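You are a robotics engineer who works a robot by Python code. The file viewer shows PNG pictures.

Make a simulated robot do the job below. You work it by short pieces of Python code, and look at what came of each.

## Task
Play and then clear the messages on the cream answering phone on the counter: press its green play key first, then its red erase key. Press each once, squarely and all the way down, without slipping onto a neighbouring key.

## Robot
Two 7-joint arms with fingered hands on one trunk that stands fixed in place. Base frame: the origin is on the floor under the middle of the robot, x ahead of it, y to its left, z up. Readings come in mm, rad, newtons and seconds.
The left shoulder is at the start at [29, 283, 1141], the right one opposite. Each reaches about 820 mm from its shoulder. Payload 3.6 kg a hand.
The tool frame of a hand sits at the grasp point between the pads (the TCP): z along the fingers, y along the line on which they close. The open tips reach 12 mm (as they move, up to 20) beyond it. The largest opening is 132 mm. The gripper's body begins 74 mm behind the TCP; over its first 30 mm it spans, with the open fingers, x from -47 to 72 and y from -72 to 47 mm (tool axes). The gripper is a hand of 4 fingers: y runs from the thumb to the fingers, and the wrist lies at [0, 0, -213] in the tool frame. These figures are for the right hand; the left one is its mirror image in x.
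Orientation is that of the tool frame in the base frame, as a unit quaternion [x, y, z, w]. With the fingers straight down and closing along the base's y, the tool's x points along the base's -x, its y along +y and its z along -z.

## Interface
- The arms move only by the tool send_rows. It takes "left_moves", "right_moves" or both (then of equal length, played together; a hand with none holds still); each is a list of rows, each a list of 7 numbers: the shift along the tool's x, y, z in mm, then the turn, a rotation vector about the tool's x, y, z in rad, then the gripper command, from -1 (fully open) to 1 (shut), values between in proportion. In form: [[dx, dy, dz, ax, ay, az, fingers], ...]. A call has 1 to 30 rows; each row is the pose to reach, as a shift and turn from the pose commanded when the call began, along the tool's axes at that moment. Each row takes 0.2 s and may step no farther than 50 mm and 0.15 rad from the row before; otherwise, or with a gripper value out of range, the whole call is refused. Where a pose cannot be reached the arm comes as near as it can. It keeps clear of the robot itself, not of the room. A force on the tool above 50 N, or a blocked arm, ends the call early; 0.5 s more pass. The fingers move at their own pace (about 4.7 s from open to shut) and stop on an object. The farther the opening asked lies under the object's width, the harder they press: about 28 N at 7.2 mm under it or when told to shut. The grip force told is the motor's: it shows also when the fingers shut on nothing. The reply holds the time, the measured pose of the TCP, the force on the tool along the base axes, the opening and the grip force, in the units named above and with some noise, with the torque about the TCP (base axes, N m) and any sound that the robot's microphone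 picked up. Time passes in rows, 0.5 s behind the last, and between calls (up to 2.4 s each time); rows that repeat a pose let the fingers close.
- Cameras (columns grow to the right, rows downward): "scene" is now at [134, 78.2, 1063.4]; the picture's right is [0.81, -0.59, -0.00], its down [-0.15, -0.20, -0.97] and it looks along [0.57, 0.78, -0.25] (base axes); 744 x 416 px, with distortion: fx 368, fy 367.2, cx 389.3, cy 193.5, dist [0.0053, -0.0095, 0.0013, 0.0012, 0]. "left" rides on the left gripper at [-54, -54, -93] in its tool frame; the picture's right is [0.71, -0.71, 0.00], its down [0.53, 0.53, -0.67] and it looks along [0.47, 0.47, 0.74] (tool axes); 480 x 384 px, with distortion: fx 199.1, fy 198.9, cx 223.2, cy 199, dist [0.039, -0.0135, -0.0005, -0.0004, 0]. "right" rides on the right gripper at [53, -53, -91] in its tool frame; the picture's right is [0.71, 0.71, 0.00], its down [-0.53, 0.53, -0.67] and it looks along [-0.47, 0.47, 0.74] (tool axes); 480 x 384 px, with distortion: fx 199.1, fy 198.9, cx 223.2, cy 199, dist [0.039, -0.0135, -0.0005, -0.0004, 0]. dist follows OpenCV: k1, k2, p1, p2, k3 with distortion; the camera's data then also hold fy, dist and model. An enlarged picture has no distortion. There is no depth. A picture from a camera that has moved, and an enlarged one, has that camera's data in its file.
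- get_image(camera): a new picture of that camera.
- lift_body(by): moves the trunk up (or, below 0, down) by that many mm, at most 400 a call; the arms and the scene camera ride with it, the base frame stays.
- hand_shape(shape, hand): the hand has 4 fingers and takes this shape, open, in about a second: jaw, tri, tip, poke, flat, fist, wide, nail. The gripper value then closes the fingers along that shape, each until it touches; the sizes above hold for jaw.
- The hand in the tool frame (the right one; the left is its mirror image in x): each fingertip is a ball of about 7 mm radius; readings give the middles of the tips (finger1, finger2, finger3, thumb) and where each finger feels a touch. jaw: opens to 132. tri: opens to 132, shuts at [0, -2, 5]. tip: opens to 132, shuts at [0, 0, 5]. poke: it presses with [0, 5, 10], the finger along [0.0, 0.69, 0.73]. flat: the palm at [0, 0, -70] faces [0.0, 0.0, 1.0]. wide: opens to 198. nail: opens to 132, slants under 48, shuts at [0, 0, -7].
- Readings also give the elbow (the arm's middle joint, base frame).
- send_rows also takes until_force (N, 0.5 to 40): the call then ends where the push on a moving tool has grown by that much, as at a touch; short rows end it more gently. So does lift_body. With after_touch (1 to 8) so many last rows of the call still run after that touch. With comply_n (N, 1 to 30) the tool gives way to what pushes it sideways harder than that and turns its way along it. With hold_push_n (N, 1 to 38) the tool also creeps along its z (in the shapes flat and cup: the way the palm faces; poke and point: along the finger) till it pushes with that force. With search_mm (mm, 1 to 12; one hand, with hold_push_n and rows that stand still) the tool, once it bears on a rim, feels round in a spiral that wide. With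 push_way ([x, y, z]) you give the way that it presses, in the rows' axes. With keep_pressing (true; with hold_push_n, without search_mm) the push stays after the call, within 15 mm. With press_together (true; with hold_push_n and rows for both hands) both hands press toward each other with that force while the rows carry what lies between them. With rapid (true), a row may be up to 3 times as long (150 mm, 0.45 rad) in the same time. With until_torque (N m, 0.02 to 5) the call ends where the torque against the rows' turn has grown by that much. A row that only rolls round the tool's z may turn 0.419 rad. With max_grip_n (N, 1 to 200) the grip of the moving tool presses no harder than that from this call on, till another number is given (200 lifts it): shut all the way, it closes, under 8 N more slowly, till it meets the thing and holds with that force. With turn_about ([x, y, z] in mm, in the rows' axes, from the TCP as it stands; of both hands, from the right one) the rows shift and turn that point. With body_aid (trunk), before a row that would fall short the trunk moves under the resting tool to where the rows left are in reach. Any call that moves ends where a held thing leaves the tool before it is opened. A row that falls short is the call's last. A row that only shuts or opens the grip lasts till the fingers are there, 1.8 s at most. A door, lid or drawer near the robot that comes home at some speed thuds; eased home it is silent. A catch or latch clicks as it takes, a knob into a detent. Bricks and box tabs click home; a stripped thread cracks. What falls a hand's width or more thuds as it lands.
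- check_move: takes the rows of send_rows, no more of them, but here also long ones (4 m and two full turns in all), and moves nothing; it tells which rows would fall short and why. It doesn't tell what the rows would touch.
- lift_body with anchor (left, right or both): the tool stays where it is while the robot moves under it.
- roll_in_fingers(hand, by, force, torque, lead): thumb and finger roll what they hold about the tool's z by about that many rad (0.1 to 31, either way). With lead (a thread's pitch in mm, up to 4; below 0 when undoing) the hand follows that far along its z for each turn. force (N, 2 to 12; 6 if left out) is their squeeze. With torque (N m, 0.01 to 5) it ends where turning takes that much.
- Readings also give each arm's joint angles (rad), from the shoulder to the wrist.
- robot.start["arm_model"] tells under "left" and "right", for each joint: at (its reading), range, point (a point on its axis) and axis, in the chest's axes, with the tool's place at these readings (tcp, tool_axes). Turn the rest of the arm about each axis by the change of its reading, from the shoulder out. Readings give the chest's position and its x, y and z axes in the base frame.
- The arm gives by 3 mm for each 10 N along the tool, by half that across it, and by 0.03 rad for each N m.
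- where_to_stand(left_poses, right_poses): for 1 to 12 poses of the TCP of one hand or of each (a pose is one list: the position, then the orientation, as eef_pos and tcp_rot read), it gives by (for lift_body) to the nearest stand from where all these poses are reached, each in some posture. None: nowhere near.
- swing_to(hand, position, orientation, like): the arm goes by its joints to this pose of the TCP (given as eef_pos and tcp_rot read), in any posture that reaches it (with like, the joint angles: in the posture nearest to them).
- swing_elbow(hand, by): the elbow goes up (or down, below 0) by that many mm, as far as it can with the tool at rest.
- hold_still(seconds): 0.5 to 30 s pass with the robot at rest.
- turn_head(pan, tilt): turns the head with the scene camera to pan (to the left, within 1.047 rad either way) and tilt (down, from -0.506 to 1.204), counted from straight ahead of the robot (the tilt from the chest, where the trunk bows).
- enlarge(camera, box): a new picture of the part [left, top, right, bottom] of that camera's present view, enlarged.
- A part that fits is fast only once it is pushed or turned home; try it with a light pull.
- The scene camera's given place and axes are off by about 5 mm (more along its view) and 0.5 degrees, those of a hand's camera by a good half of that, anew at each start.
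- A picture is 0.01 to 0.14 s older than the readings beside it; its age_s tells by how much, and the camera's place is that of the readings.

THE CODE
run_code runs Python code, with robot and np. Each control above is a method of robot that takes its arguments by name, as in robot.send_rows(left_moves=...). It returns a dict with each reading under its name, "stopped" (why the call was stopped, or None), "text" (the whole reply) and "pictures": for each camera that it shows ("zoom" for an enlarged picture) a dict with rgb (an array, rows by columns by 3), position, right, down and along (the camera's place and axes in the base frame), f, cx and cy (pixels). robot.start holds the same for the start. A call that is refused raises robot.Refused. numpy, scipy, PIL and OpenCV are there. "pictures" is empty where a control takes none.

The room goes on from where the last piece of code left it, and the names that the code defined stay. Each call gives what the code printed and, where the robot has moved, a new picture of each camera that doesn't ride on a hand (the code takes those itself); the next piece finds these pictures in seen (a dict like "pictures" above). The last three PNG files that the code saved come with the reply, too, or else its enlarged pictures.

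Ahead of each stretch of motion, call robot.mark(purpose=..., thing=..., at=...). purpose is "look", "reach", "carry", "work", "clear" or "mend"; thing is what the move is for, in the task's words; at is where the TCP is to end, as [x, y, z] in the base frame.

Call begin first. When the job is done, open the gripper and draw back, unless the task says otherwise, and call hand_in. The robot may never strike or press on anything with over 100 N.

Request:
begin()

```text
The code runs in /workdir/runs/start0.
t: 0.0
left_eef_pos: [282.2, 420.6, 1065.1]
left_tcp_rot: [0.001, 1.0, 0.001, 0.0]
left_wrist_force: [0.8, -0.1, 0.3]
left_torque: [-0.02, -0.02, 0.05]
left_grip_width: 132.1
left_grip_force: 0.0
left_shape: jaw
left_fingertips: [[-73.1, 0.3, 4.6], [-0.3, 73.8, 4.9], [72.7, 0.4, 5.6], [0.0, -72.6, 4.8]]
left_joint angles: [0.14, 1.681, 0.353, 2.222, -1.196, 1.854, -0.812]
left_elbow: [66.4, 587.3, 1188.1]
right_eef_pos: [418.2, 9.5, 1023.7]
right_tcp_rot: [0.0, 1.0, 0.0, 0.0]
right_wrist_force: [0.6, 0.3, -0.4]
right_torque: [0.01, 0.02, -0.01]
right_grip_width: 131.8
right_grip_force: 0.0
right_shape: jaw
right_fingertips: [[72.5, 0.3, 4.6], [-1.0, 72.3, 4.7], [-72.2, -0.1, 5.1], [-0.9, -72.5, 4.1]]
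right_joint angles: [1.578, 0.353, -1.007, 1.522, 1.548, -1.833, -0.103]
right_elbow: [358.1, -267.2, 1164.5]
trunk travel left (down, up): [-417.0, 259.0]
chest position: [7.1, 0.3, 1140.6]
chest axes: [[0.9995, 0.0002, -0.0321], [-0.0002, 1.0, -0.0001], [0.0321, 0.0001, 0.9995]]
head pan, tilt: [0.939, 0.253]
at 0 s; pictures: scene
```

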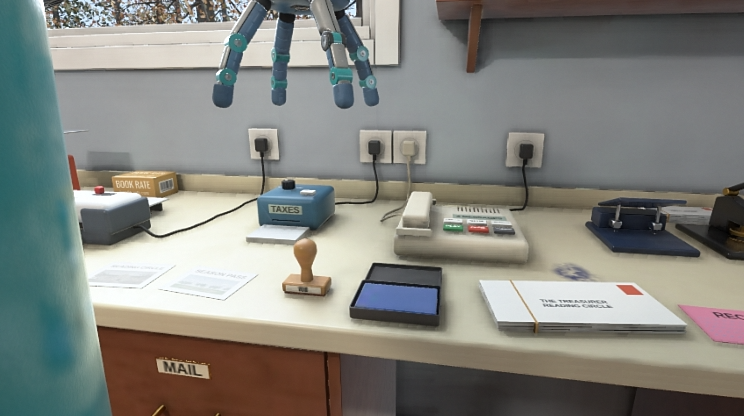

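```python
from PIL import Image
import json
print({k:v for k,v in robot.start.items() if k not in('pictures','text')})
def save(p,n,s=1):
    im=Image.fromarray(np.array(p['rgb']).astype(np.uint8))
    if s!=1: im=im.resize((im.width*s,im.height*s),Image.LANCZOS)
    im.save(n)
def meta(p): return {k:v for k,v in p.items() if k!='rgb'}
S0=robot.start['pictures']['scene'];print(meta(S0))
z=robot.enlarge(camera='scene',box=[385,170,545,280]);Z0=z['pictures']['zoom'];print(meta(Z0), Z0['rgb'].shape);save(Z0,'z0.png')
L0=robot.get_image(camera='left')['pictures']['left'];save(L0,'l0.png',2);print(meta(L0))
R0=robot.get_image(camera='right')['pictures']['right'];save(R0,'r0.png',2);print(meta(R0))
```

```text
{'stopped': None, 't': 0.0, 'left_eef_pos': [282.2, 420.6, 1065.1], 'left_tcp_rot': [0.001, 1.0, 0.001, 0.0], 'left_wrist_force': [0.8, -0.1, 0.3], 'left_torque': [-0.02, -0.02, 0.05], 'left_grip_width': 132.1, 'left_grip_force': 0.0, 'left_shape': 'jaw', 'left_fingertips': [[-73.1, 0.3, 4.6], [-0.3, 73.8, 4.9], [72.7, 0.4, 5.6], [0.0, -72.6, 4.8]], 'left_joint angles': [0.14, 1.681, 0.353, 2.222, -1.196, 1.854, -0.812], 'left_elbow': [66.4, 587.3, 1188.1], 'right_eef_pos': [418.2, 9.5, 1023.7], 'right_tcp_rot': [0.0, 1.0, 0.0, 0.0], 'right_wrist_force': [0.6, 0.3, -0.4], 'right_torque': [0.01, 0.02, -0.01], 'right_grip_width': 131.8, 'right_grip_force': 0.0, 'right_shape': 'jaw', 'right_fingertips': [[72.5, 0.3, 4.6], [-1.0, 72.3, 4.7], [-72.2, -0.1, 5.1], [-0.9, -72.5, 4.1]], 'right_joint angles': [1.578, 0.353, -1.007, 1.522, 1.548, -1.833, -0.103], 'right_elbow': [358.1, -267.2, 1164.5], 'trunk travel left (down, up)': [-417.0, 259.0], 'chest position': [7.1, 0.3, 1140.6], 'chest axes': [[0.9995, 0.0002, -0.0321], [-0.0002, 1.0, -0.0001], [0.0321, 0.0001, 0.9995]],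 'head pan, tilt': [0.939, 0.253], 'arm_model': {'left': {'at': [0.13875, 1.68128, 0.35221, 2.22128, -1.19503, 1.85441, -0.81071], 'range': [[-1.15192, 2.96706], [-0.40143, 2.56563], [-2.56563, 2.56563], [0.03491, 2.51327], [-2.86234, 2.86234], [-2.00713, 2.00713], [-3.00197, 3.00197]], 'point': [[19.1, 214.5, 1.5], [21.9, 282.5, 1.7], [24.3, 375.5, 12.2], [55.7, 590.2, 50.2], [135.2, 551.0, 88.8], [269.6, 421.4, 147.9], [271.4, 421.4, 93.0]], 'axis': [[0.0002, -0.9553, -0.2956], [0.9903, -0.0409, 0.1329], [-0.026, -0.9934, -0.1121], [0.4699, 0.0869, -0.8784], [-0.6865, 0.6616, -0.3018], [0.6886, 0.7248, 0.0224], [-0.0322, -0.0003, 0.9995]], 'slides': [False, False, False, False, False, False, False], 'tcp': [276.4, 421.5, -64.8], 'tool_axes': [[-0.9995, 0.0001, -0.0322], [0.0001, 1.0, 0.0003], [0.0322, 0.0003, -0.9995]]}, 'right': {'at': [1.57725, 0.35256, -1.00723, 1.52175, 1.54758, -1.83294, -0.10245], 'range': [[-1.15192, 2.96706], [-0.40143, 2.56563], [-2.56563, 2.56563], [0.03491, 2.51327], [-2.86234, 2.86234], [-2.00713, 2.00713], [-3.00197, 3.00197]], 'point': [[19.1, -214.7, 1.5], [39.2, -276.7, 20.8], [132.7, -281.2, 22.9], [351.9, -263.6, 35.4], [389.2, -177.9, 59.8], [406.8, 10.3, 111.2], [408.6, 10.3, 56.2]], 'axis': [[-0.0002, -0.9554, 0.2955], [0.0071, -0.2955, -0.9553], [0.9986, -0.0483, 0.0223], [-0.0342, -0.26, 0.965], [0.0897, 0.9609, 0.2621], [0.9943, -0.1015, 0.0319], [0.0321, 0.0, -0.9995]], 'slides': [False, False, False, False, False, False, False], 'tcp': [413.6, 10.3, -101.6], 'tool_axes': [[-0.9995, -0.0008, -0.0321], [-0.0008, 1.0, -0.0001], [0.0321, 0.0, -0.9995]]}}}
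{'position': array([ 134. ,   78.2, 1063.4]), 'right': array([ 8.072e-01, -5.902e-01, -6.000e-04]), 'down': array([-0.1483, -0.2018, -0.9681]), 'along': array([ 0.5713,  0.7816, -0.2504]), 'f': 368.0, 'cx': 389.3, 'cy': 193.5, 'fy': 367.2, 'dist': array([ 0.0053, -0.0095,  0.0013,  0.0012,  0.    ]), 'model': 'radial', 'age_s': 0.036}
{'position': array([ 134. ,   78.2, 1063.4]), 'right': array([ 8.072e-01, -5.902e-01, -6.000e-04]), 'down': array([-0.1483, -0.2018, -0.9681]), 'along': array([ 0.5713,  0.7816, -0.2504]), 'f': 1392.0, 'cx': 86.1, 'cy': 89.3, 'age_s': 0.036} (417, 744, 3)
{'position': array([ 337. ,  367.5, 1158. ]), 'right': array([-0.707 , -0.7072,  0.0009]), 'down': array([-0.5257,  0.5265,  0.6682]), 'along': array([-0.473,  0.472, -0.744]), 'f': 199.1, 'cx': 223.2, 'cy': 199.0, 'fy': 198.9, 'dist': array([ 0.039 , -0.0135, -0.0005, -0.0004,  0.    ]), 'model': 'radial', 'age_s': 0.015}
{'position': array([ 365.4,  -43.9, 1116. ]), 'right': array([-0.7081,  0.7061,  0.0008]), 'down': array([0.5256, 0.5264, 0.6684]), 'along': array([ 0.4715,  0.4737, -0.7438]), 'f': 199.1, 'cx': 223.2, 'cy': 199.0, 'fy': 198.9, 'dist': array([ 0.039 , -0.0135, -0.0005, -0.0004,  0.    ]), 'model': 'radial', 'age_s': 0.045}
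at 0 s; pictures: z0.png, l0.png, r0.png
```

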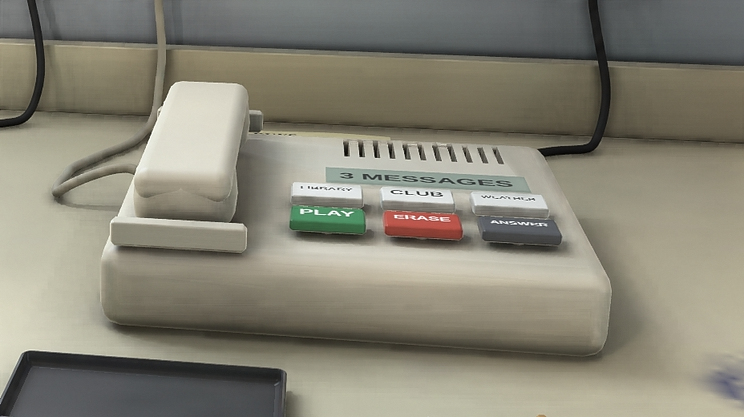

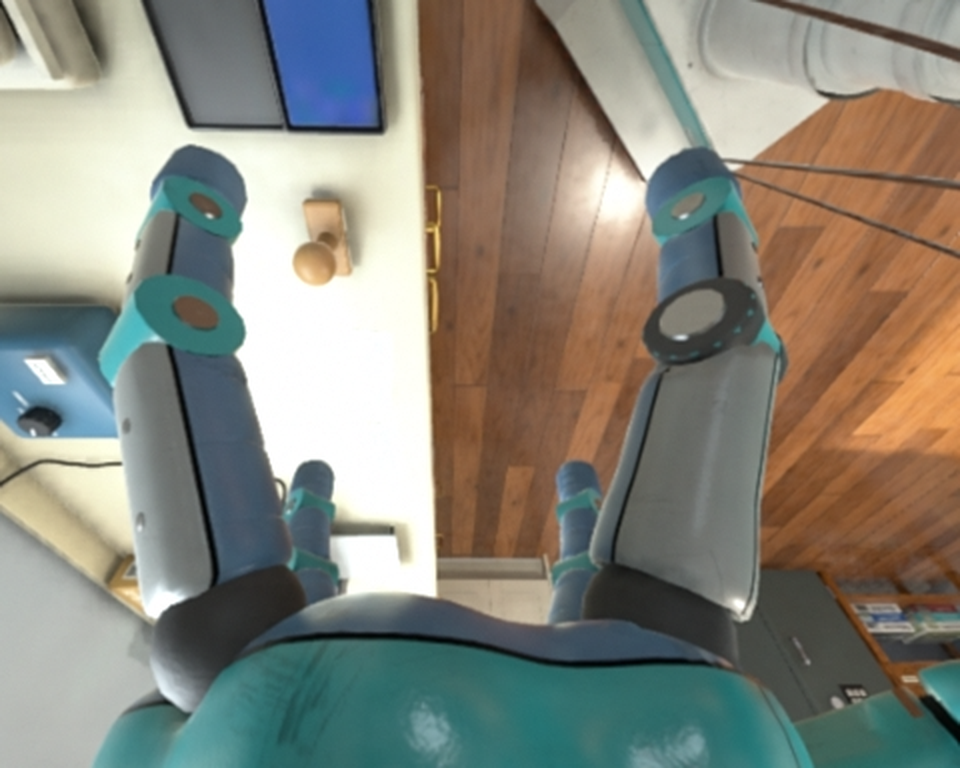

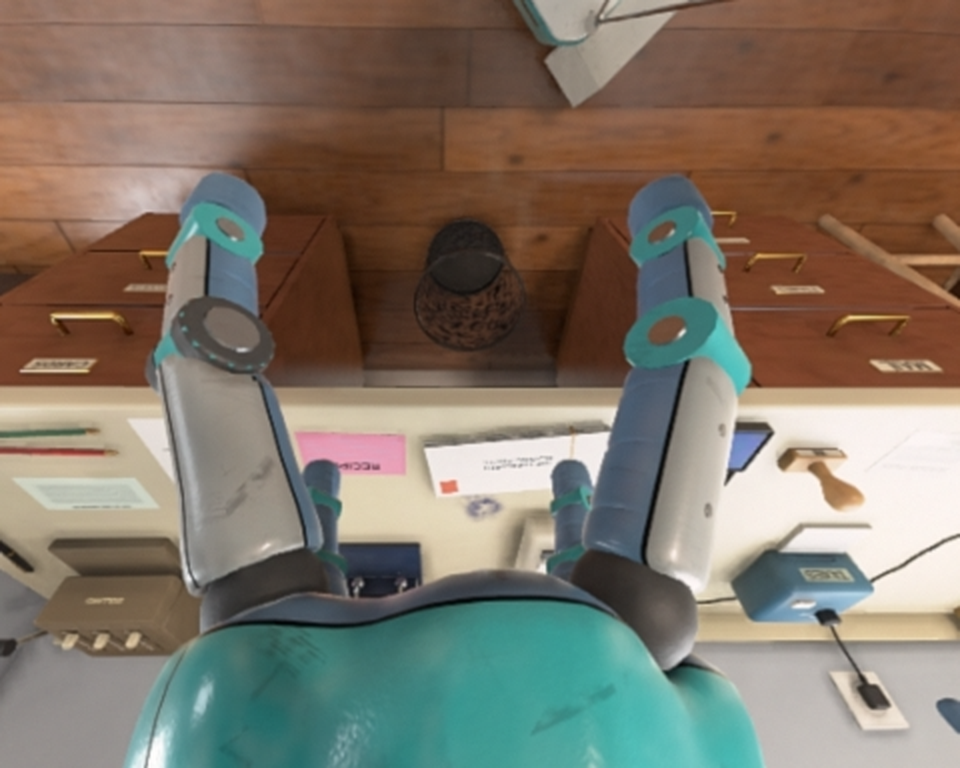

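```python
import cv2
from scipy.spatial.transform import Rotation as Rot
def ray(p,u,v):
    K=np.array([[p['f'],0,p['cx']],[0,p.get('fy',p['f']),p['cy']],[0,0,1.]])
    d=np.array(p.get('dist',np.zeros(5)),float)
    x,y=cv2.undistortPoints(np.array([[[u,v]]],float),K,d)[0,0]
    r=np.array(p['right'])*x+np.array(p['down'])*y+np.array(p['along'])
    return np.array(p['position'],float),r/np.linalg.norm(r)
def proj(p,P):
    K=np.array([[p['f'],0,p['cx']],[0,p.get('fy',p['f']),p['cy']],[0,0,1.]])
    d=np.array(p.get('dist',np.zeros(5)),float)
    M=np.array([p['right'],p['down'],p['along']])
    q=(np.atleast_2d(P)-p['position'])@M.T
    return cv2.projectPoints(q,np.zeros(3),np.zeros(3),K,d)[0][:,0]
def tri(*rs):
    A=sum(np.eye(3)-np.outer(d,d) for o,d in rs);b=sum((np.eye(3)-np.outer(d,d))@o for o,d in rs)
    P=np.linalg.solve(A,b)
    return P.round(1),[round(float(np.linalg.norm(np.cross(P-o,d))),1) for o,d in rs]
def atz(r,z):
    o,d=r;return (o+d*(z-o[2])/d[2]).round(1)
print('stamp knob',tri(ray(S0,305,250),ray(L0,157,131.5),ray(R0,423.5,248.5)))
print('pad front left top',tri(ray(S0,350,307),ray(L0,192,66),ray(R0,387,215.5)))
print('pad back left',tri(ray(S0,373,263),ray(L0,94,63.5)))
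print('knob',tri(ray(S0,288.5,183),ray(L0,18,211),ray(R0,414,309)))
z=robot.enlarge(camera='scene',box=[430,195,530,251]);Z1=z['pictures']['zoom'];print(meta(Z1), Z1['rgb'].shape);save(Z1,'z1.png',2)
z=robot.enlarge(camera='left',box=[0,0,100,80]);ZL=z['pictures']['zoom'];print(meta(ZL), ZL['rgb'].shape);save(ZL,'zl.png',2)
z=robot.enlarge(camera='right',box=[240,240,320,304]);ZR=z['pictures']['zoom'];print(meta(ZR), ZR['rgb'].shape);save(ZR,'zr.png',2)
```

```text
stamp knob (array([320. , 530.7, 859. ]), [0.6, 2.6, 2.8])
pad front left top (array([335.7, 436.6, 811.6]), [0.4, 4.0, 4.3])
pad back left (array([433.9, 535.3, 806.4]), [1.3, 1.3])
knob (array([421.2, 847.3, 879.3]), [3.8, 3.0, 4.4])
{'position': array([ 134. ,   78.2, 1063.4]), 'right': array([ 8.072e-01, -5.902e-01, -6.000e-04]), 'down': array([-0.1483, -0.2018, -0.9681]), 'along': array([ 0.5713,  0.7816, -0.2504]), 'f': 2729.7, 'cx': -299.7, 'cy': -10.5, 'age_s': 0.036} (417, 744, 3)
{'position': array([ 337. ,  367.5, 1158. ]), 'right': array([-0.707 , -0.7072,  0.0009]), 'down': array([-0.5257,  0.5265,  0.6682]), 'along': array([-0.473,  0.472, -0.744]), 'f': 969.6, 'cx': 1062.0, 'cy': 946.9, 'age_s': 0.015} (384, 480, 3)
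{'position': array([ 365.4,  -43.9, 1116. ]), 'right': array([-0.7081,  0.7061,  0.0008]), 'down': array([0.5256, 0.5264, 0.6684]), 'along': array([ 0.4715,  0.4737, -0.7438]), 'f': 1204.9, 'cx': -100.9, 'cy': -246.7, 'age_s': 0.045} (384, 480, 3)
at 0 s; pictures: z1.png, zl.png, zr.png
```

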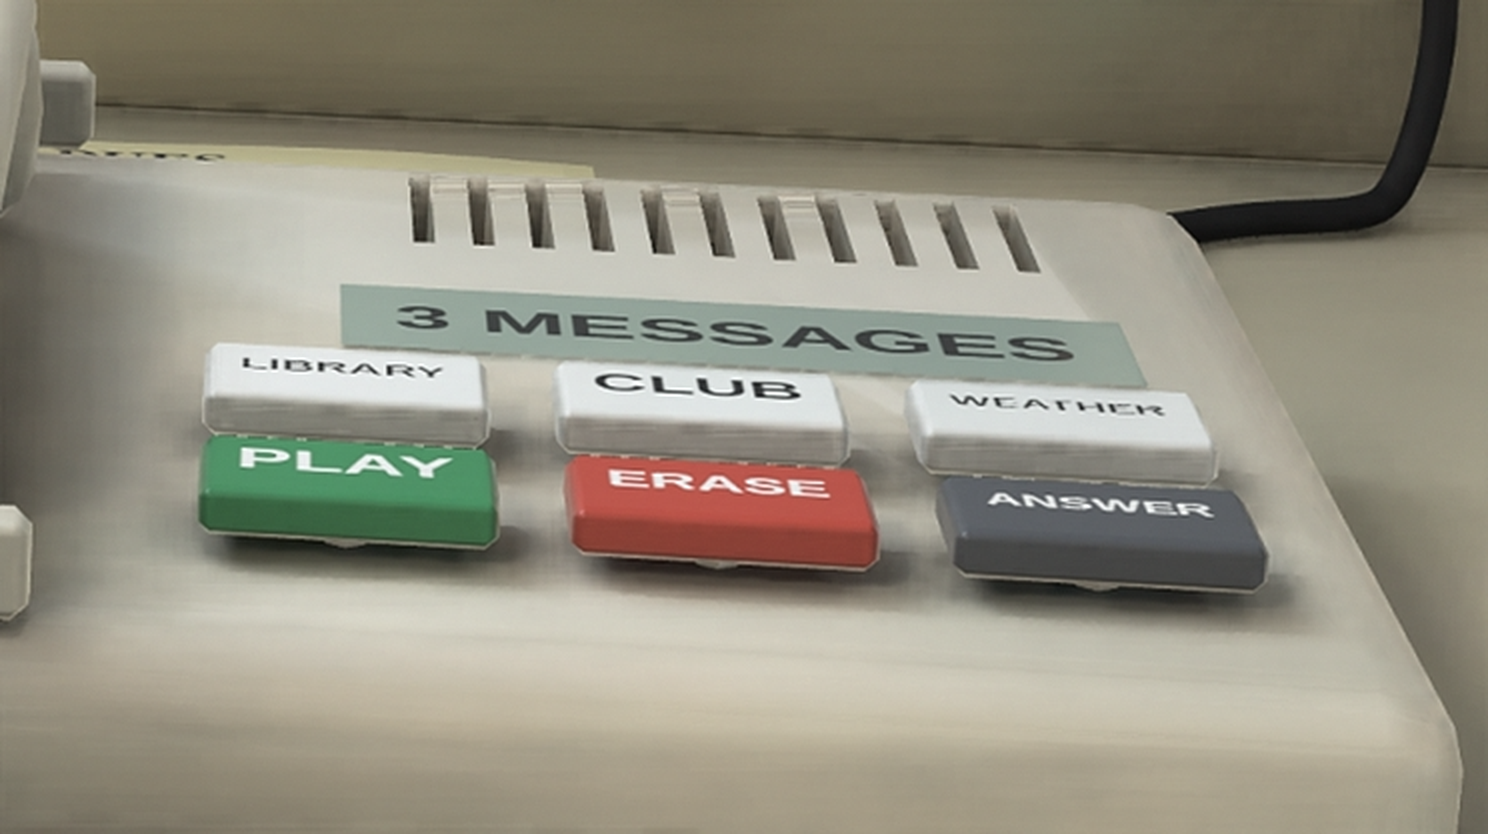

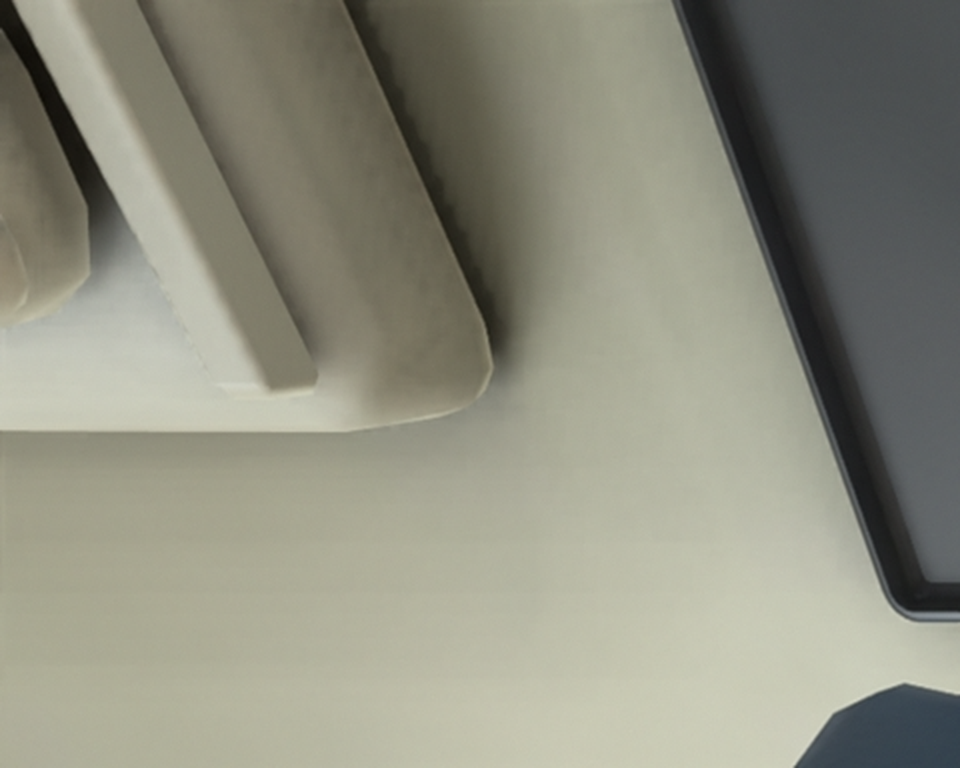

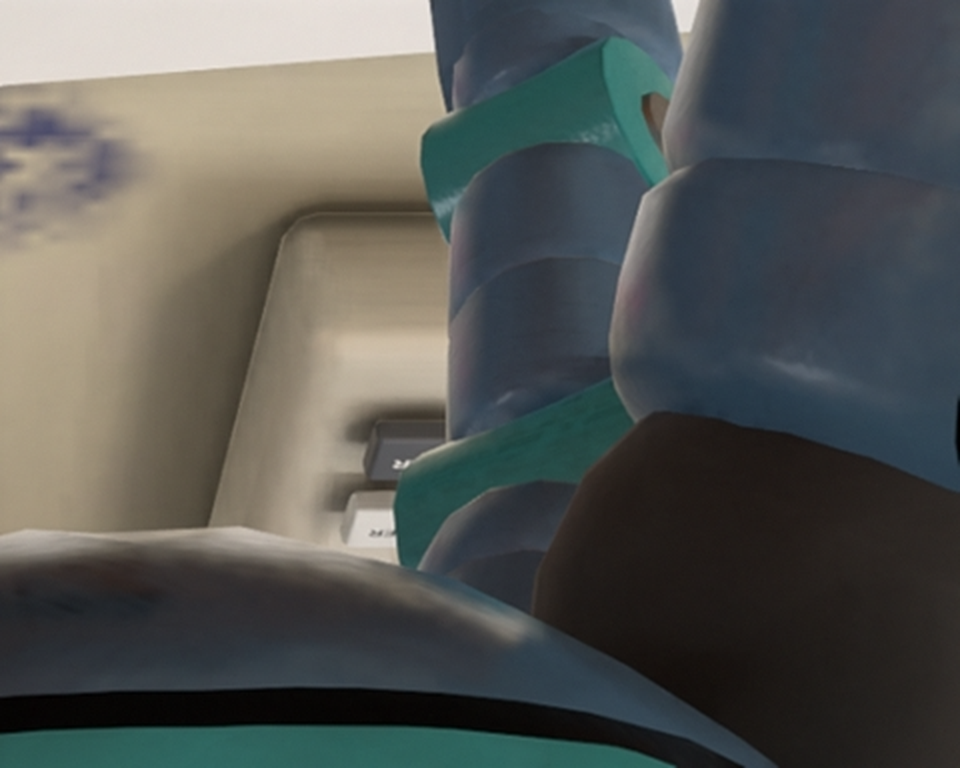

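```python
a=tri(ray(Z1,1197/2,509/2),ray(ZR,402/2,464/2));print(a)
b=tri(ray(Z1,1151/2,411/2),ray(ZR,376/2,533/2));print(b)
print('cradle',tri(ray(Z0,112,221),ray(ZL,270/2,391/2)))
print('body FL bottom',tri(ray(Z0,109,320),ray(ZL,492/2,365/2)))
print('body FR bottom',tri(ray(Z0,600,353),ray(ZR,295/2,220/2)))
zk=a[0][2]
for n,(u,v) in dict(pFL=(208,497),pFR=(492,512),pBL=(212,436),pBR=(488,449),eFL=(580,518),eFR=(873,533),eBL=(572,457),eBR=(860,470),aFL=(958,540),aFR=(1262,555)).items():
    print(n,atz(ray(Z1,u/2,v/2),zk))
```

```text
(array([642.8, 429.9, 851.3]), [1.1, 1.1])
(array([667.8, 454.6, 851. ]), [1.1, 1.1])
cradle (array([487.3, 546.1, 851. ]), [2.4, 2.4])
body FL bottom (array([488.7, 549. , 802. ]), [1.9, 1.9])
body FR bottom (array([637.4, 393.6, 805.5]), [2.0, 2.0])
pFL [553.2 496.5 851.3]
pFR [575.5 474.  851.3]
pBL [568.3 511.3 851.3]
pBR [591.  489.  851.3]
eFL [582.  466.8 851.3]
eFR [604.6 444.2 851.3]
eBL [596.7 481.3 851.3]
eBR [620.1 458.7 851.3]
aFL [610.4 437.2 851.3]
aFR [633.6 414.4 851.3]
at 0 s; pictures: none, as the robot has not moved
```

```python
robot.mark(purpose='reach',thing='green play key',at=[572,493,900])
r=robot.hand_shape(shape='poke',hand='left');print(r['text'])
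L1=robot.get_image(camera='left')['pictures']['left'];save(L1,'l1.png',2)
z=robot.enlarge(camera='scene',box=[180,0,420,135]);save(z['pictures']['zoom'],'zh.png')
```

```text
t: 1.6
left_eef_pos: [282.6, 420.7, 1064.5]
left_tcp_rot: [0.001, 1.0, 0.001, -0.001]
left_wrist_force: [-0.6, 0.0, 0.5]
left_torque: [0.02, -0.02, 0.01]
left_grip_width: 0.0
left_grip_force: 0.1
left_shape: poke
left_fingertips: [[-17.8, -0.3, -25.6], [0.5, 19.1, -24.5], [17.9, 0.4, -26.3], [0.9, -0.5, 4.6]]
left_joint angles: [0.136, 1.679, 0.356, 2.224, -1.196, 1.857, -0.81]
left_elbow: [66.4, 587.3, 1188.1]
right_eef_pos: [418.5, 9.6, 1023.5]
right_tcp_rot: [0.0, 1.0, 0.0, -0.001]
right_wrist_force: [0.0, 0.4, -0.2]
right_torque: [0.02, 0.01, 0.01]
right_grip_width: 131.8
right_grip_force: 0.0
right_shape: jaw
right_fingertips: [[72.5, 0.3, 4.6], [-1.0, 72.3, 4.7], [-72.2, -0.1, 5.1], [-0.9, -72.5, 4.1]]
right_joint angles: [1.578, 0.353, -1.007, 1.518, 1.546, -1.833, -0.105]
right_elbow: [359.8, -263.1, 1165.7]
trunk travel left (down, up): [-417.0, 259.0]
chest position: [7.1, 0.3, 1140.6]
chest axes: [[0.9995, 0.0002, -0.0321], [-0.0002, 1.0, -0.0001], [0.0321, 0.0001, 0.9995]]
head pan, tilt: [0.939, 0.253]
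at 2 s; pictures: scene, l1.png, zh.png
```

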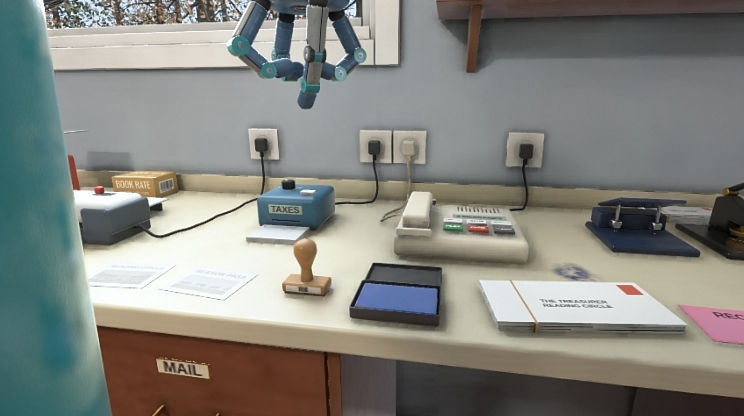

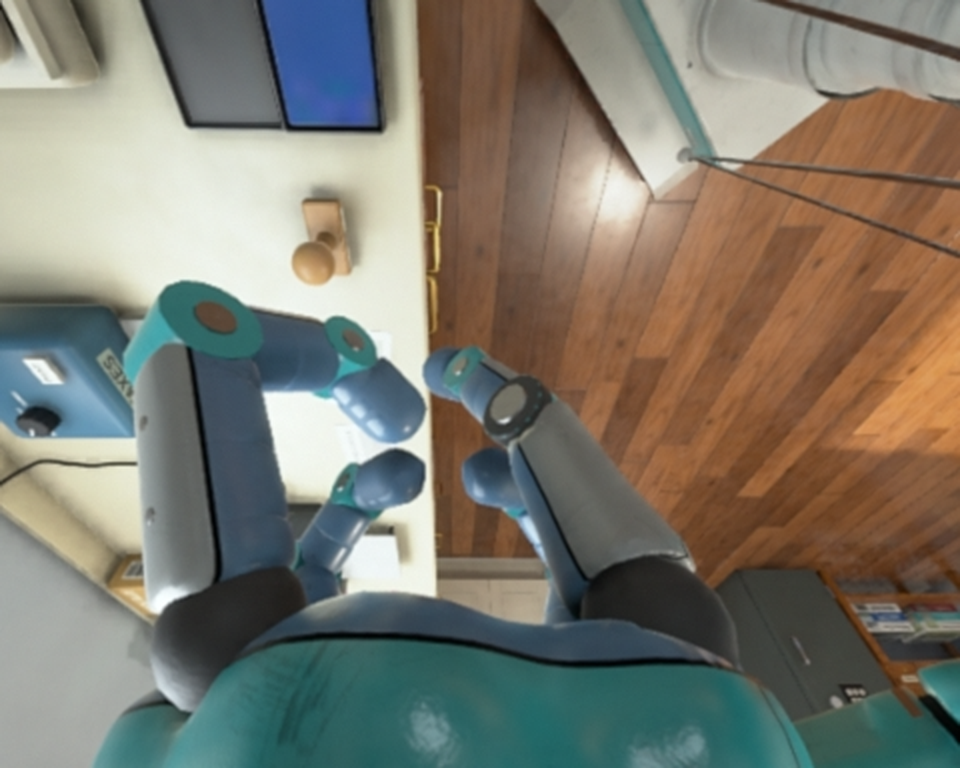

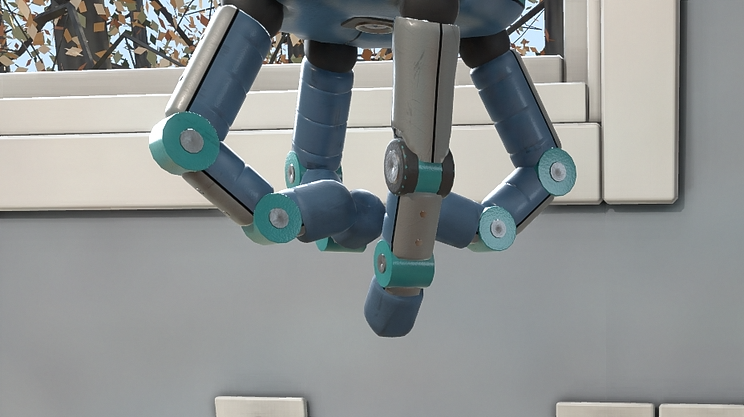

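```python
nn=np.array([.7071,.7071,0]);tt=np.array([.7071,-.7071,0])
def atn(r,n):
    o,d=r;P=o+d*(n-o@nn)/(d@nn);return P.round(1),round(P@tt,1)
print('handset',atn(ray(Z0,232,178),745),atn(ray(Z0,238,200),750),'play t,n',np.array([572,492.7,0])@tt,np.array([572,492.7,0])@nn)
print('handset back', atz(ray(Z0,247,88),872))
cur=r
Rc=Rot.from_quat(robot.start['left_tcp_rot']);Pc=np.array(robot.start['left_eef_pos'])
def rows_to(pts,g=-1):
    return [[*map(float,Rc.inv().apply(np.array(p)-Pc)),0,0,0,g] for p in pts]
tgt=np.array([572.5,493,897.])
N=14
s=np.arange(1,N+1)/N;s=3*s**2-2*s**3
C=np.array([540,485,1010.])
pts=[(1-u)**2*Pc+2*u*(1-u)*C+u*u*tgt for u in s]
print(np.round(pts),np.linalg.norm(np.diff([Pc]+pts,axis=0),axis=1).round())
print(robot.check_move(left_moves=rows_to(pts+[[572,493,855],[601,463,880],[601,463,855]]))['text'])
```

```text
handset (array([535.9, 517.7, 869.3]), np.float64(12.9)) (array([541.4, 519.3, 857.4]), np.float64(15.6)) play t,n 56.073029999999996 752.8493699999999
handset back [643.8 625.5 872. ]
[[ 290.  422. 1063.]
 [ 310.  428. 1059.]
 [ 340.  435. 1051.]
 [ 376.  444. 1041.]
 [ 413.  453. 1028.]
 [ 450.  463. 1013.]
 [ 484.  471.  996.]
 [ 512.  478.  977.]
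 [ 534.  484.  958.]
 [ 551.  488.  940.]
 [ 562.  490.  923.]
 [ 568.  492.  909.]
 [ 572.  493.  900.]
 [ 572.  493.  897.]] [ 8. 22. 32. 38. 41. 41. 39. 35. 30. 25. 20. 15. 10.  3.]
every row is in reach
left fingertips at the last pose, as now bent (base frame): [[618.0, 464.0, 882.0], [600.0, 483.0, 881.0], [582.0, 464.0, 882.0], [600.0, 464.0, 851.0]]
at 2 s; pictures: scene
```

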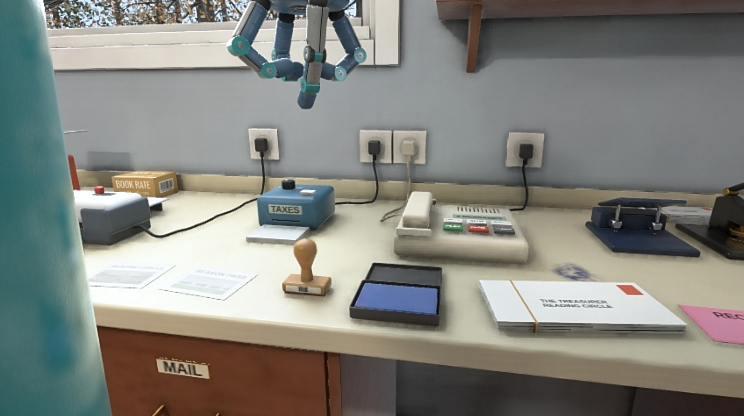

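```python
robot.mark(purpose='reach',thing='green play key',at=tgt.tolist())
r=robot.send_rows(left_moves=rows_to(pts));print(r['text']);Pc=tgt.copy()
L2=robot.get_image(camera='left')['pictures']['left'];save(L2,'l2.png',2)
z=robot.enlarge(camera='left',box=[140,70,300,198]);ZL2=z['pictures']['zoom'];save(ZL2,'zl2.png',2)
z=robot.enlarge(camera='scene',box=[395,175,525,248]);Z2=z['pictures']['zoom'];save(Z2,'z2.png',2);print(z['text']);print(meta(Z2),meta(ZL2))
```

```text
t: 5.7
left_eef_pos: [572.4, 494.7, 897.9]
left_tcp_rot: [0.001, 1.0, 0.001, -0.001]
left_wrist_force: [0.2, 0.2, -0.4]
left_torque: [0.02, 0.03, 0.0]
left_grip_width: 0.0
left_grip_force: 0.1
left_shape: poke
left_fingertips: [[-19.1, 0.6, -28.1], [-0.8, 20.3, -27.1], [18.8, 0.3, -27.2], [0.9, -0.5, 4.6]]
left_joint angles: [1.127, 0.986, -0.855, 0.853, -1.801, 1.604, -1.527]
left_elbow: [284.7, 476.8, 1110.2]
right_eef_pos: [418.1, 9.4, 1023.5]
right_tcp_rot: [0.0, 1.0, 0.0, -0.001]
right_wrist_force: [0.3, 0.6, -0.2]
right_torque: [-0.03, 0.03, -0.01]
right_grip_width: 131.8
right_grip_force: 0.0
right_shape: jaw
right_fingertips: [[72.5, 0.3, 4.6], [-1.0, 72.3, 4.7], [-72.2, -0.1, 5.1], [-0.9, -72.5, 4.1]]
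right_joint angles: [1.576, 0.353, -1.007, 1.524, 1.546, -1.833, -0.103]
right_elbow: [359.9, -263.2, 1162.4]
left joints allow a turn about the tool's z of: [1.396, -4.538]
trunk travel left (down, up): [-417.0, 259.0]
chest position: [7.3, 0.3, 1141.1]
chest axes: [[0.9995, 0.0001, -0.0321], [-0.0001, 1.0, -0.0001], [0.0321, 0.0001, 0.9995]]
head pan, tilt: [0.939, 0.253]
5.69 times; it has an f, cx and cy of its own
{'position': array([ 134.2,   78.2, 1063.9]), 'right': array([ 8.072e-01, -5.903e-01, -7.000e-04]), 'down': array([-0.1485, -0.2019, -0.9681]), 'along': array([ 0.5713,  0.7815, -0.2506]), 'f': 2094.7, 'cx': -30.0, 'cy': 105.9, 'age_s': 0.033} {'position': array([625.6, 441.1, 990.9]), 'right': array([-0.7065, -0.7077, -0.0009]), 'down': array([-0.5265,  0.5249,  0.6689]), 'along': array([-0.4729,  0.4731, -0.7434]), 'f': 600.5, 'cx': 249.3, 'cy': 385.2, 'age_s': 0.046}
at 6 s; pictures: scene, l2.png, zl2.png, z2.png
```

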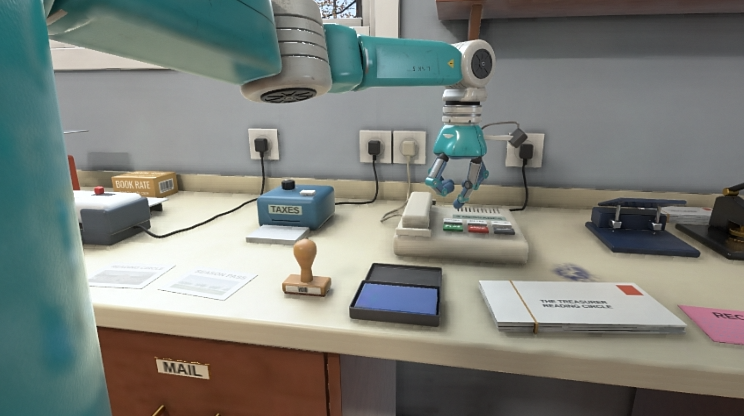

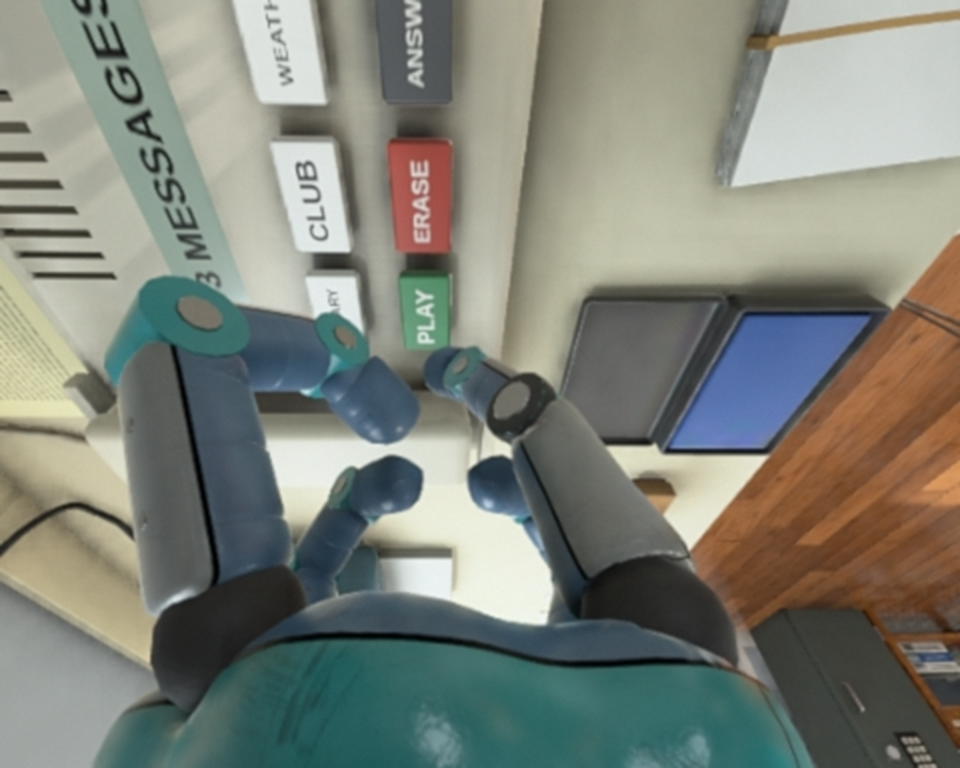

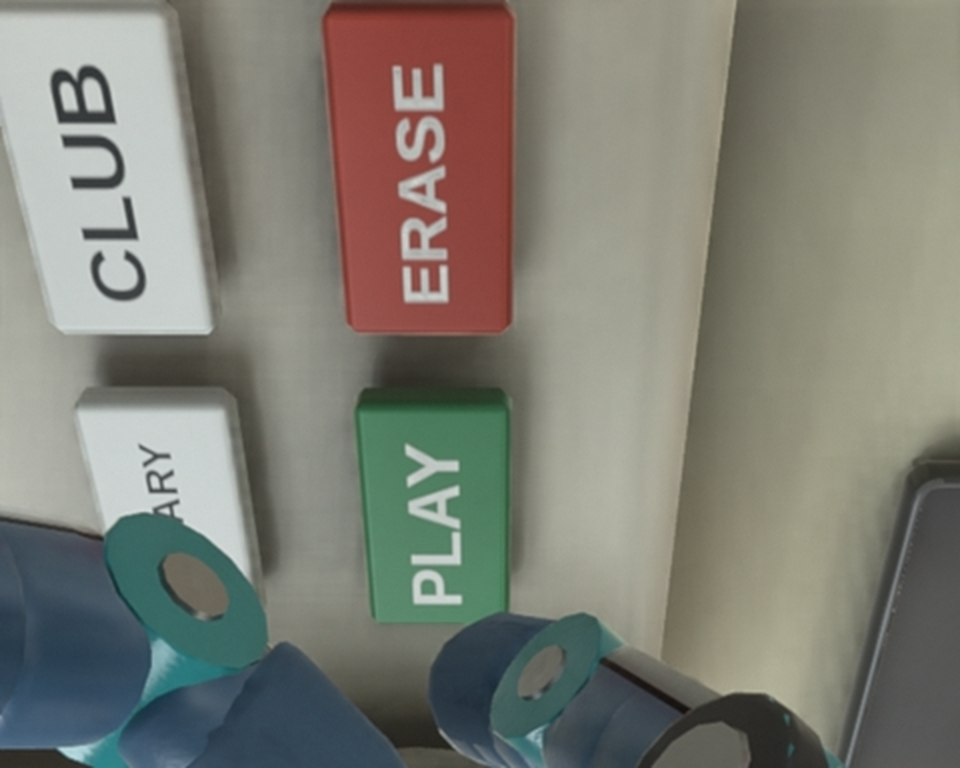

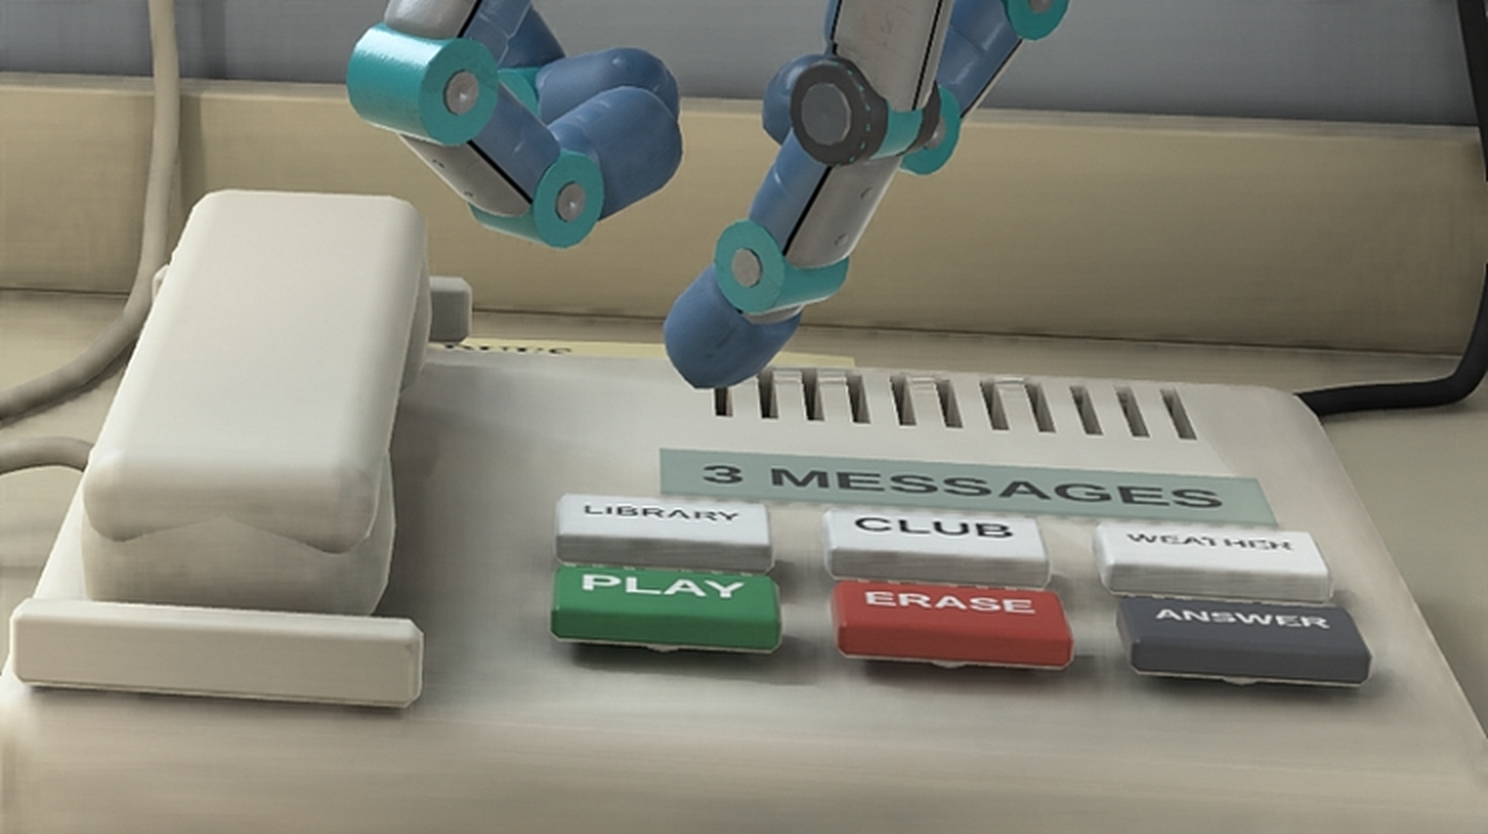

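```python
def tip(r): return np.array(r['left_eef_pos'])+Rot.from_quat(r['left_tcp_rot']).apply(r['left_fingertips'][3])
T=tip(r);print('tip',T,proj(Z2,T)*2,proj(ZL2,T)*2)
for i in range(3):
    P=np.array(r['left_eef_pos'])+Rot.from_quat(r['left_tcp_rot']).apply(r['left_fingertips'][i]);print(i,proj(Z2,P)*2,proj(L2,P)*2)
print('tip seen',tri(ray(Z2,716/2,335/2),ray(ZL2,490/2,675/2)))
for n,a,b in [('PLAY',(662,586),(437,524)),('ERASE',(950,602),(421,189)),('CLUB',(934,527),(100,190)),
  ('pFL',(557,612),(505,620)),('pFR',(776,623),(507,408)),('pBL',(560,567),(377,620)),('pBR',(773,576),(360,408)),
  ('eFL',(843,628),(507,329)),('eFR',(1067,639),(510,14)),('eBL',(836,583),(352,329)),('eBR',(1057,592),(328,14))]:
    P,e=tri(ray(Z2,a[0]/2,a[1]/2),ray(ZL2,b[0]/2,b[1]/2));print(n,P,e,atz(ray(ZL2,b[0]/2,b[1]/2),P[2]))
```

```text
tip [571.48981183 494.21100937 893.3008212 ] [[669.29926553 321.85709903]] [[505.71248233 683.52256996]]
0 [[769.57812145  86.64579213]] [[383.5640581  410.77380083]]
1 [[586.3120389   85.15810544]] [[390.37636616 479.6306487 ]]
2 [[586.8081394  127.31583676]] [[493.33145687 479.50967756]]
tip seen (array([575.5, 491.7, 893.2]), [2.9, 2.9])
PLAY [575.8 501.4 851.3] [3.5, 3.5] [573.5 504.8 851.3]
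ERASE [605.4 472.2 850.5] [4.3, 4.3] [602.9 475.9 850.5]
CLUB [630.  496.6 850.9] [4.4, 4.4] [627.7 500.7 850.9]
pFL [558.3 506.1 849.9] [3.8, 3.8] [555.6 509.9 849.9]
pFR [580.6 483.6 849.6] [4.2, 4.2] [577.9 487.4 849.6]
pBL [571.2 518.5 850.8] [3.6, 3.6] [568.8 522.2 850.8]
pBR [593.5 496.1 850.8] [4.0, 4.0] [591.1 499.9 850.8]
eFL [587.4 476.8 849.2] [4.2, 4.2] [584.9 480.5 849.2]
eFR [610.  454.1 848.5] [4.3, 4.3] [607.5 457.7 848.5]
eBL [600.4 489.7 849.9] [4.0, 4.0] [598.1 493.4 849.9]
eBR [623.1 466.8 849.5] [4.4, 4.4] [620.6 470.6 849.5]
at 6 s; pictures: none, as the robot has not moved
```

```python
off=np.array([43,9]);Q={}
for n,a,b in [('PLAY',(662,586),(437,524)),('ERASE',(950,602),(421,189)),('CLUB',(934,527),(100,190)),
  ('pFL',(557,612),(505,620)),('pFR',(776,623),(507,408)),('pBL',(560,567),(377,620)),('pBR',(773,576),(360,408)),
  ('eFL',(843,628),(507,329)),('eFR',(1067,639),(510,14)),('eBL',(836,583),(352,329)),('eBR',(1057,592),(328,14))]:
    a=np.array(a)-off
    P,e=tri(ray(Z2,a[0]/2,a[1]/2),ray(ZL2,b[0]/2,b[1]/2));Q[n]=P;print(n,P,e,round(P@tt,1),round(P@nn,1))
for uv in [(365,470),(392,520),(345,455)]:
    a=np.array(uv)-off;print(atn(ray(Z2,a[0]/2,a[1]/2),752))
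a=np.array((562,247))-off;print('knuckle low',atn(ray(Z2,a[0]/2,a[1]/2),T@nn-27), T@tt)
a=np.array((475,225))-off;print('knuckle low',atn(ray(Z2,a[0]/2,a[1]/2),T@nn-18))
a=np.array((358,115))-off;print('knuckle2 low',atn(ray(Z2,a[0]/2,a[1]/2),T@nn-33))
```

```text
PLAY [573.5 504.7 850.4] [0.5, 0.5] 48.6 762.4
ERASE [603.5 475.  850.2] [1.1, 1.1] 90.9 762.6
CLUB [628.3 499.9 850.4] [1.1, 1.1] 90.8 797.8
pFL [555.8 509.5 849. ] [0.9, 0.9] 32.7 753.3
pFR [578.4 486.6 849. ] [1.1, 1.1] 64.9 753.1
pBL [568.8 522.2 849.7] [0.7, 0.7] 33.0 771.4
pBR [591.5 499.3 850. ] [0.9, 0.9] 65.2 771.3
eFL [585.4 479.7 848.7] [1.1, 1.1] 74.7 753.1
eFR [608.2 456.7 848.6] [1.2, 1.2] 107.1 753.0
eBL [598.4 492.8 849.2] [0.9, 0.9] 74.7 771.6
eBR [621.3 469.6 849.5] [1.2, 1.2] 107.3 771.4
(array([534.7, 528.8, 869.8]), np.float64(4.2))
(array([537.7, 525.8, 862.1]), np.float64(8.4))
(array([532.5, 531. , 872. ]), np.float64(1.1))
knuckle low (array([536.8, 490.7, 912.3]), np.float64(32.6)) 54.643841222006294
knuckle low (array([534.3, 505.9, 912.7]), np.float64(20.0))
knuckle2 low (array([512.3, 506.8, 931.8]), np.float64(3.9))
at 6 s; pictures: none, as the robot has not moved
```

```python
A=np.array([574.4,503.5,867.])
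robot.mark(purpose='reach',thing='green play key',at=A.tolist())
pp=[[573,495.5,894],[573.7,499.7,887],[574.2,502.5,878],[574.4,503.5,870.5],A]
r=robot.send_rows(left_moves=rows_to(pp));Pc=A.copy();T=tip(r);print(T,r['left_wrist_force'],r['stopped'])
if r['stopped'] is None and np.linalg.norm(T[:2]-[573.6,504.4])<2.5:
    robot.mark(purpose='work',thing='green play key',at=[574.4,503.5,857])
    rows=[[0,0,float(d),0,0,0,-1] for d in range(1,19)]+[[0,0,d,0,0,0,-1] for d in (0,-6,-8)]
    r=robot.send_rows(left_moves=rows,until_force=9,after_touch=3);print(r['text'])
z=robot.enlarge(camera='left',box=[100,70,300,230]);ZL3=z['pictures']['zoom'];save(ZL3,'zl3.png',2)
z=robot.enlarge(camera='scene',box=[395,175,525,248]);Z3=z['pictures']['zoom'];save(Z3,'z3.png',2)
```

```text
[573.28981183 503.61100937 864.3008212 ] [0.5, 0.4, 0.3] None
t: 11.9
left_eef_pos: [572.9, 505.0, 882.3]
left_tcp_rot: [0.001, 1.0, 0.001, -0.001]
left_wrist_force: [-0.5, -0.4, -0.1]
left_torque: [0.0, 0.01, 0.0]
left_grip_width: 0.0
left_grip_force: 0.1
left_shape: poke
left_fingertips: [[-19.1, 0.6, -28.1], [-0.8, 20.3, -27.1], [18.8, 0.3, -27.2], [0.3, -1.1, 5.9]]
left_joint angles: [1.121, 0.972, -0.871, 0.796, -1.799, 1.569, -1.569]
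left_elbow: [286.2, 474.7, 1107.7]
right_eef_pos: [418.1, 9.3, 1023.6]
right_tcp_rot: [0.0, 1.0, 0.0, -0.001]
right_wrist_force: [-0.3, 0.3, -0.1]
right_torque: [0.0, 0.0, -0.01]
right_grip_width: 131.8
right_grip_force: 0.0
right_shape: jaw
right_fingertips: [[72.5, 0.3, 4.6], [-1.0, 72.3, 4.7], [-72.2, -0.1, 5.1], [-0.9, -72.5, 4.1]]
right_joint angles: [1.576, 0.353, -1.007, 1.524, 1.546, -1.833, -0.103]
right_elbow: [359.9, -263.2, 1162.4]
left joints allow a turn about the tool's z of: [1.396, -4.538]
a touch in row 17; it went on from row 19
trunk travel left (down, up): [-418.0, 258.0]
chest position: [7.3, 0.3, 1141.1]
chest axes: [[0.9995, 0.0, -0.0321], [0.0, 1.0, -0.0001], [0.0321, 0.0001, 0.9995]]
head pan, tilt: [0.939, 0.253]
heard: click
at 12 s; pictures: scene, zl3.png, z3.png
```

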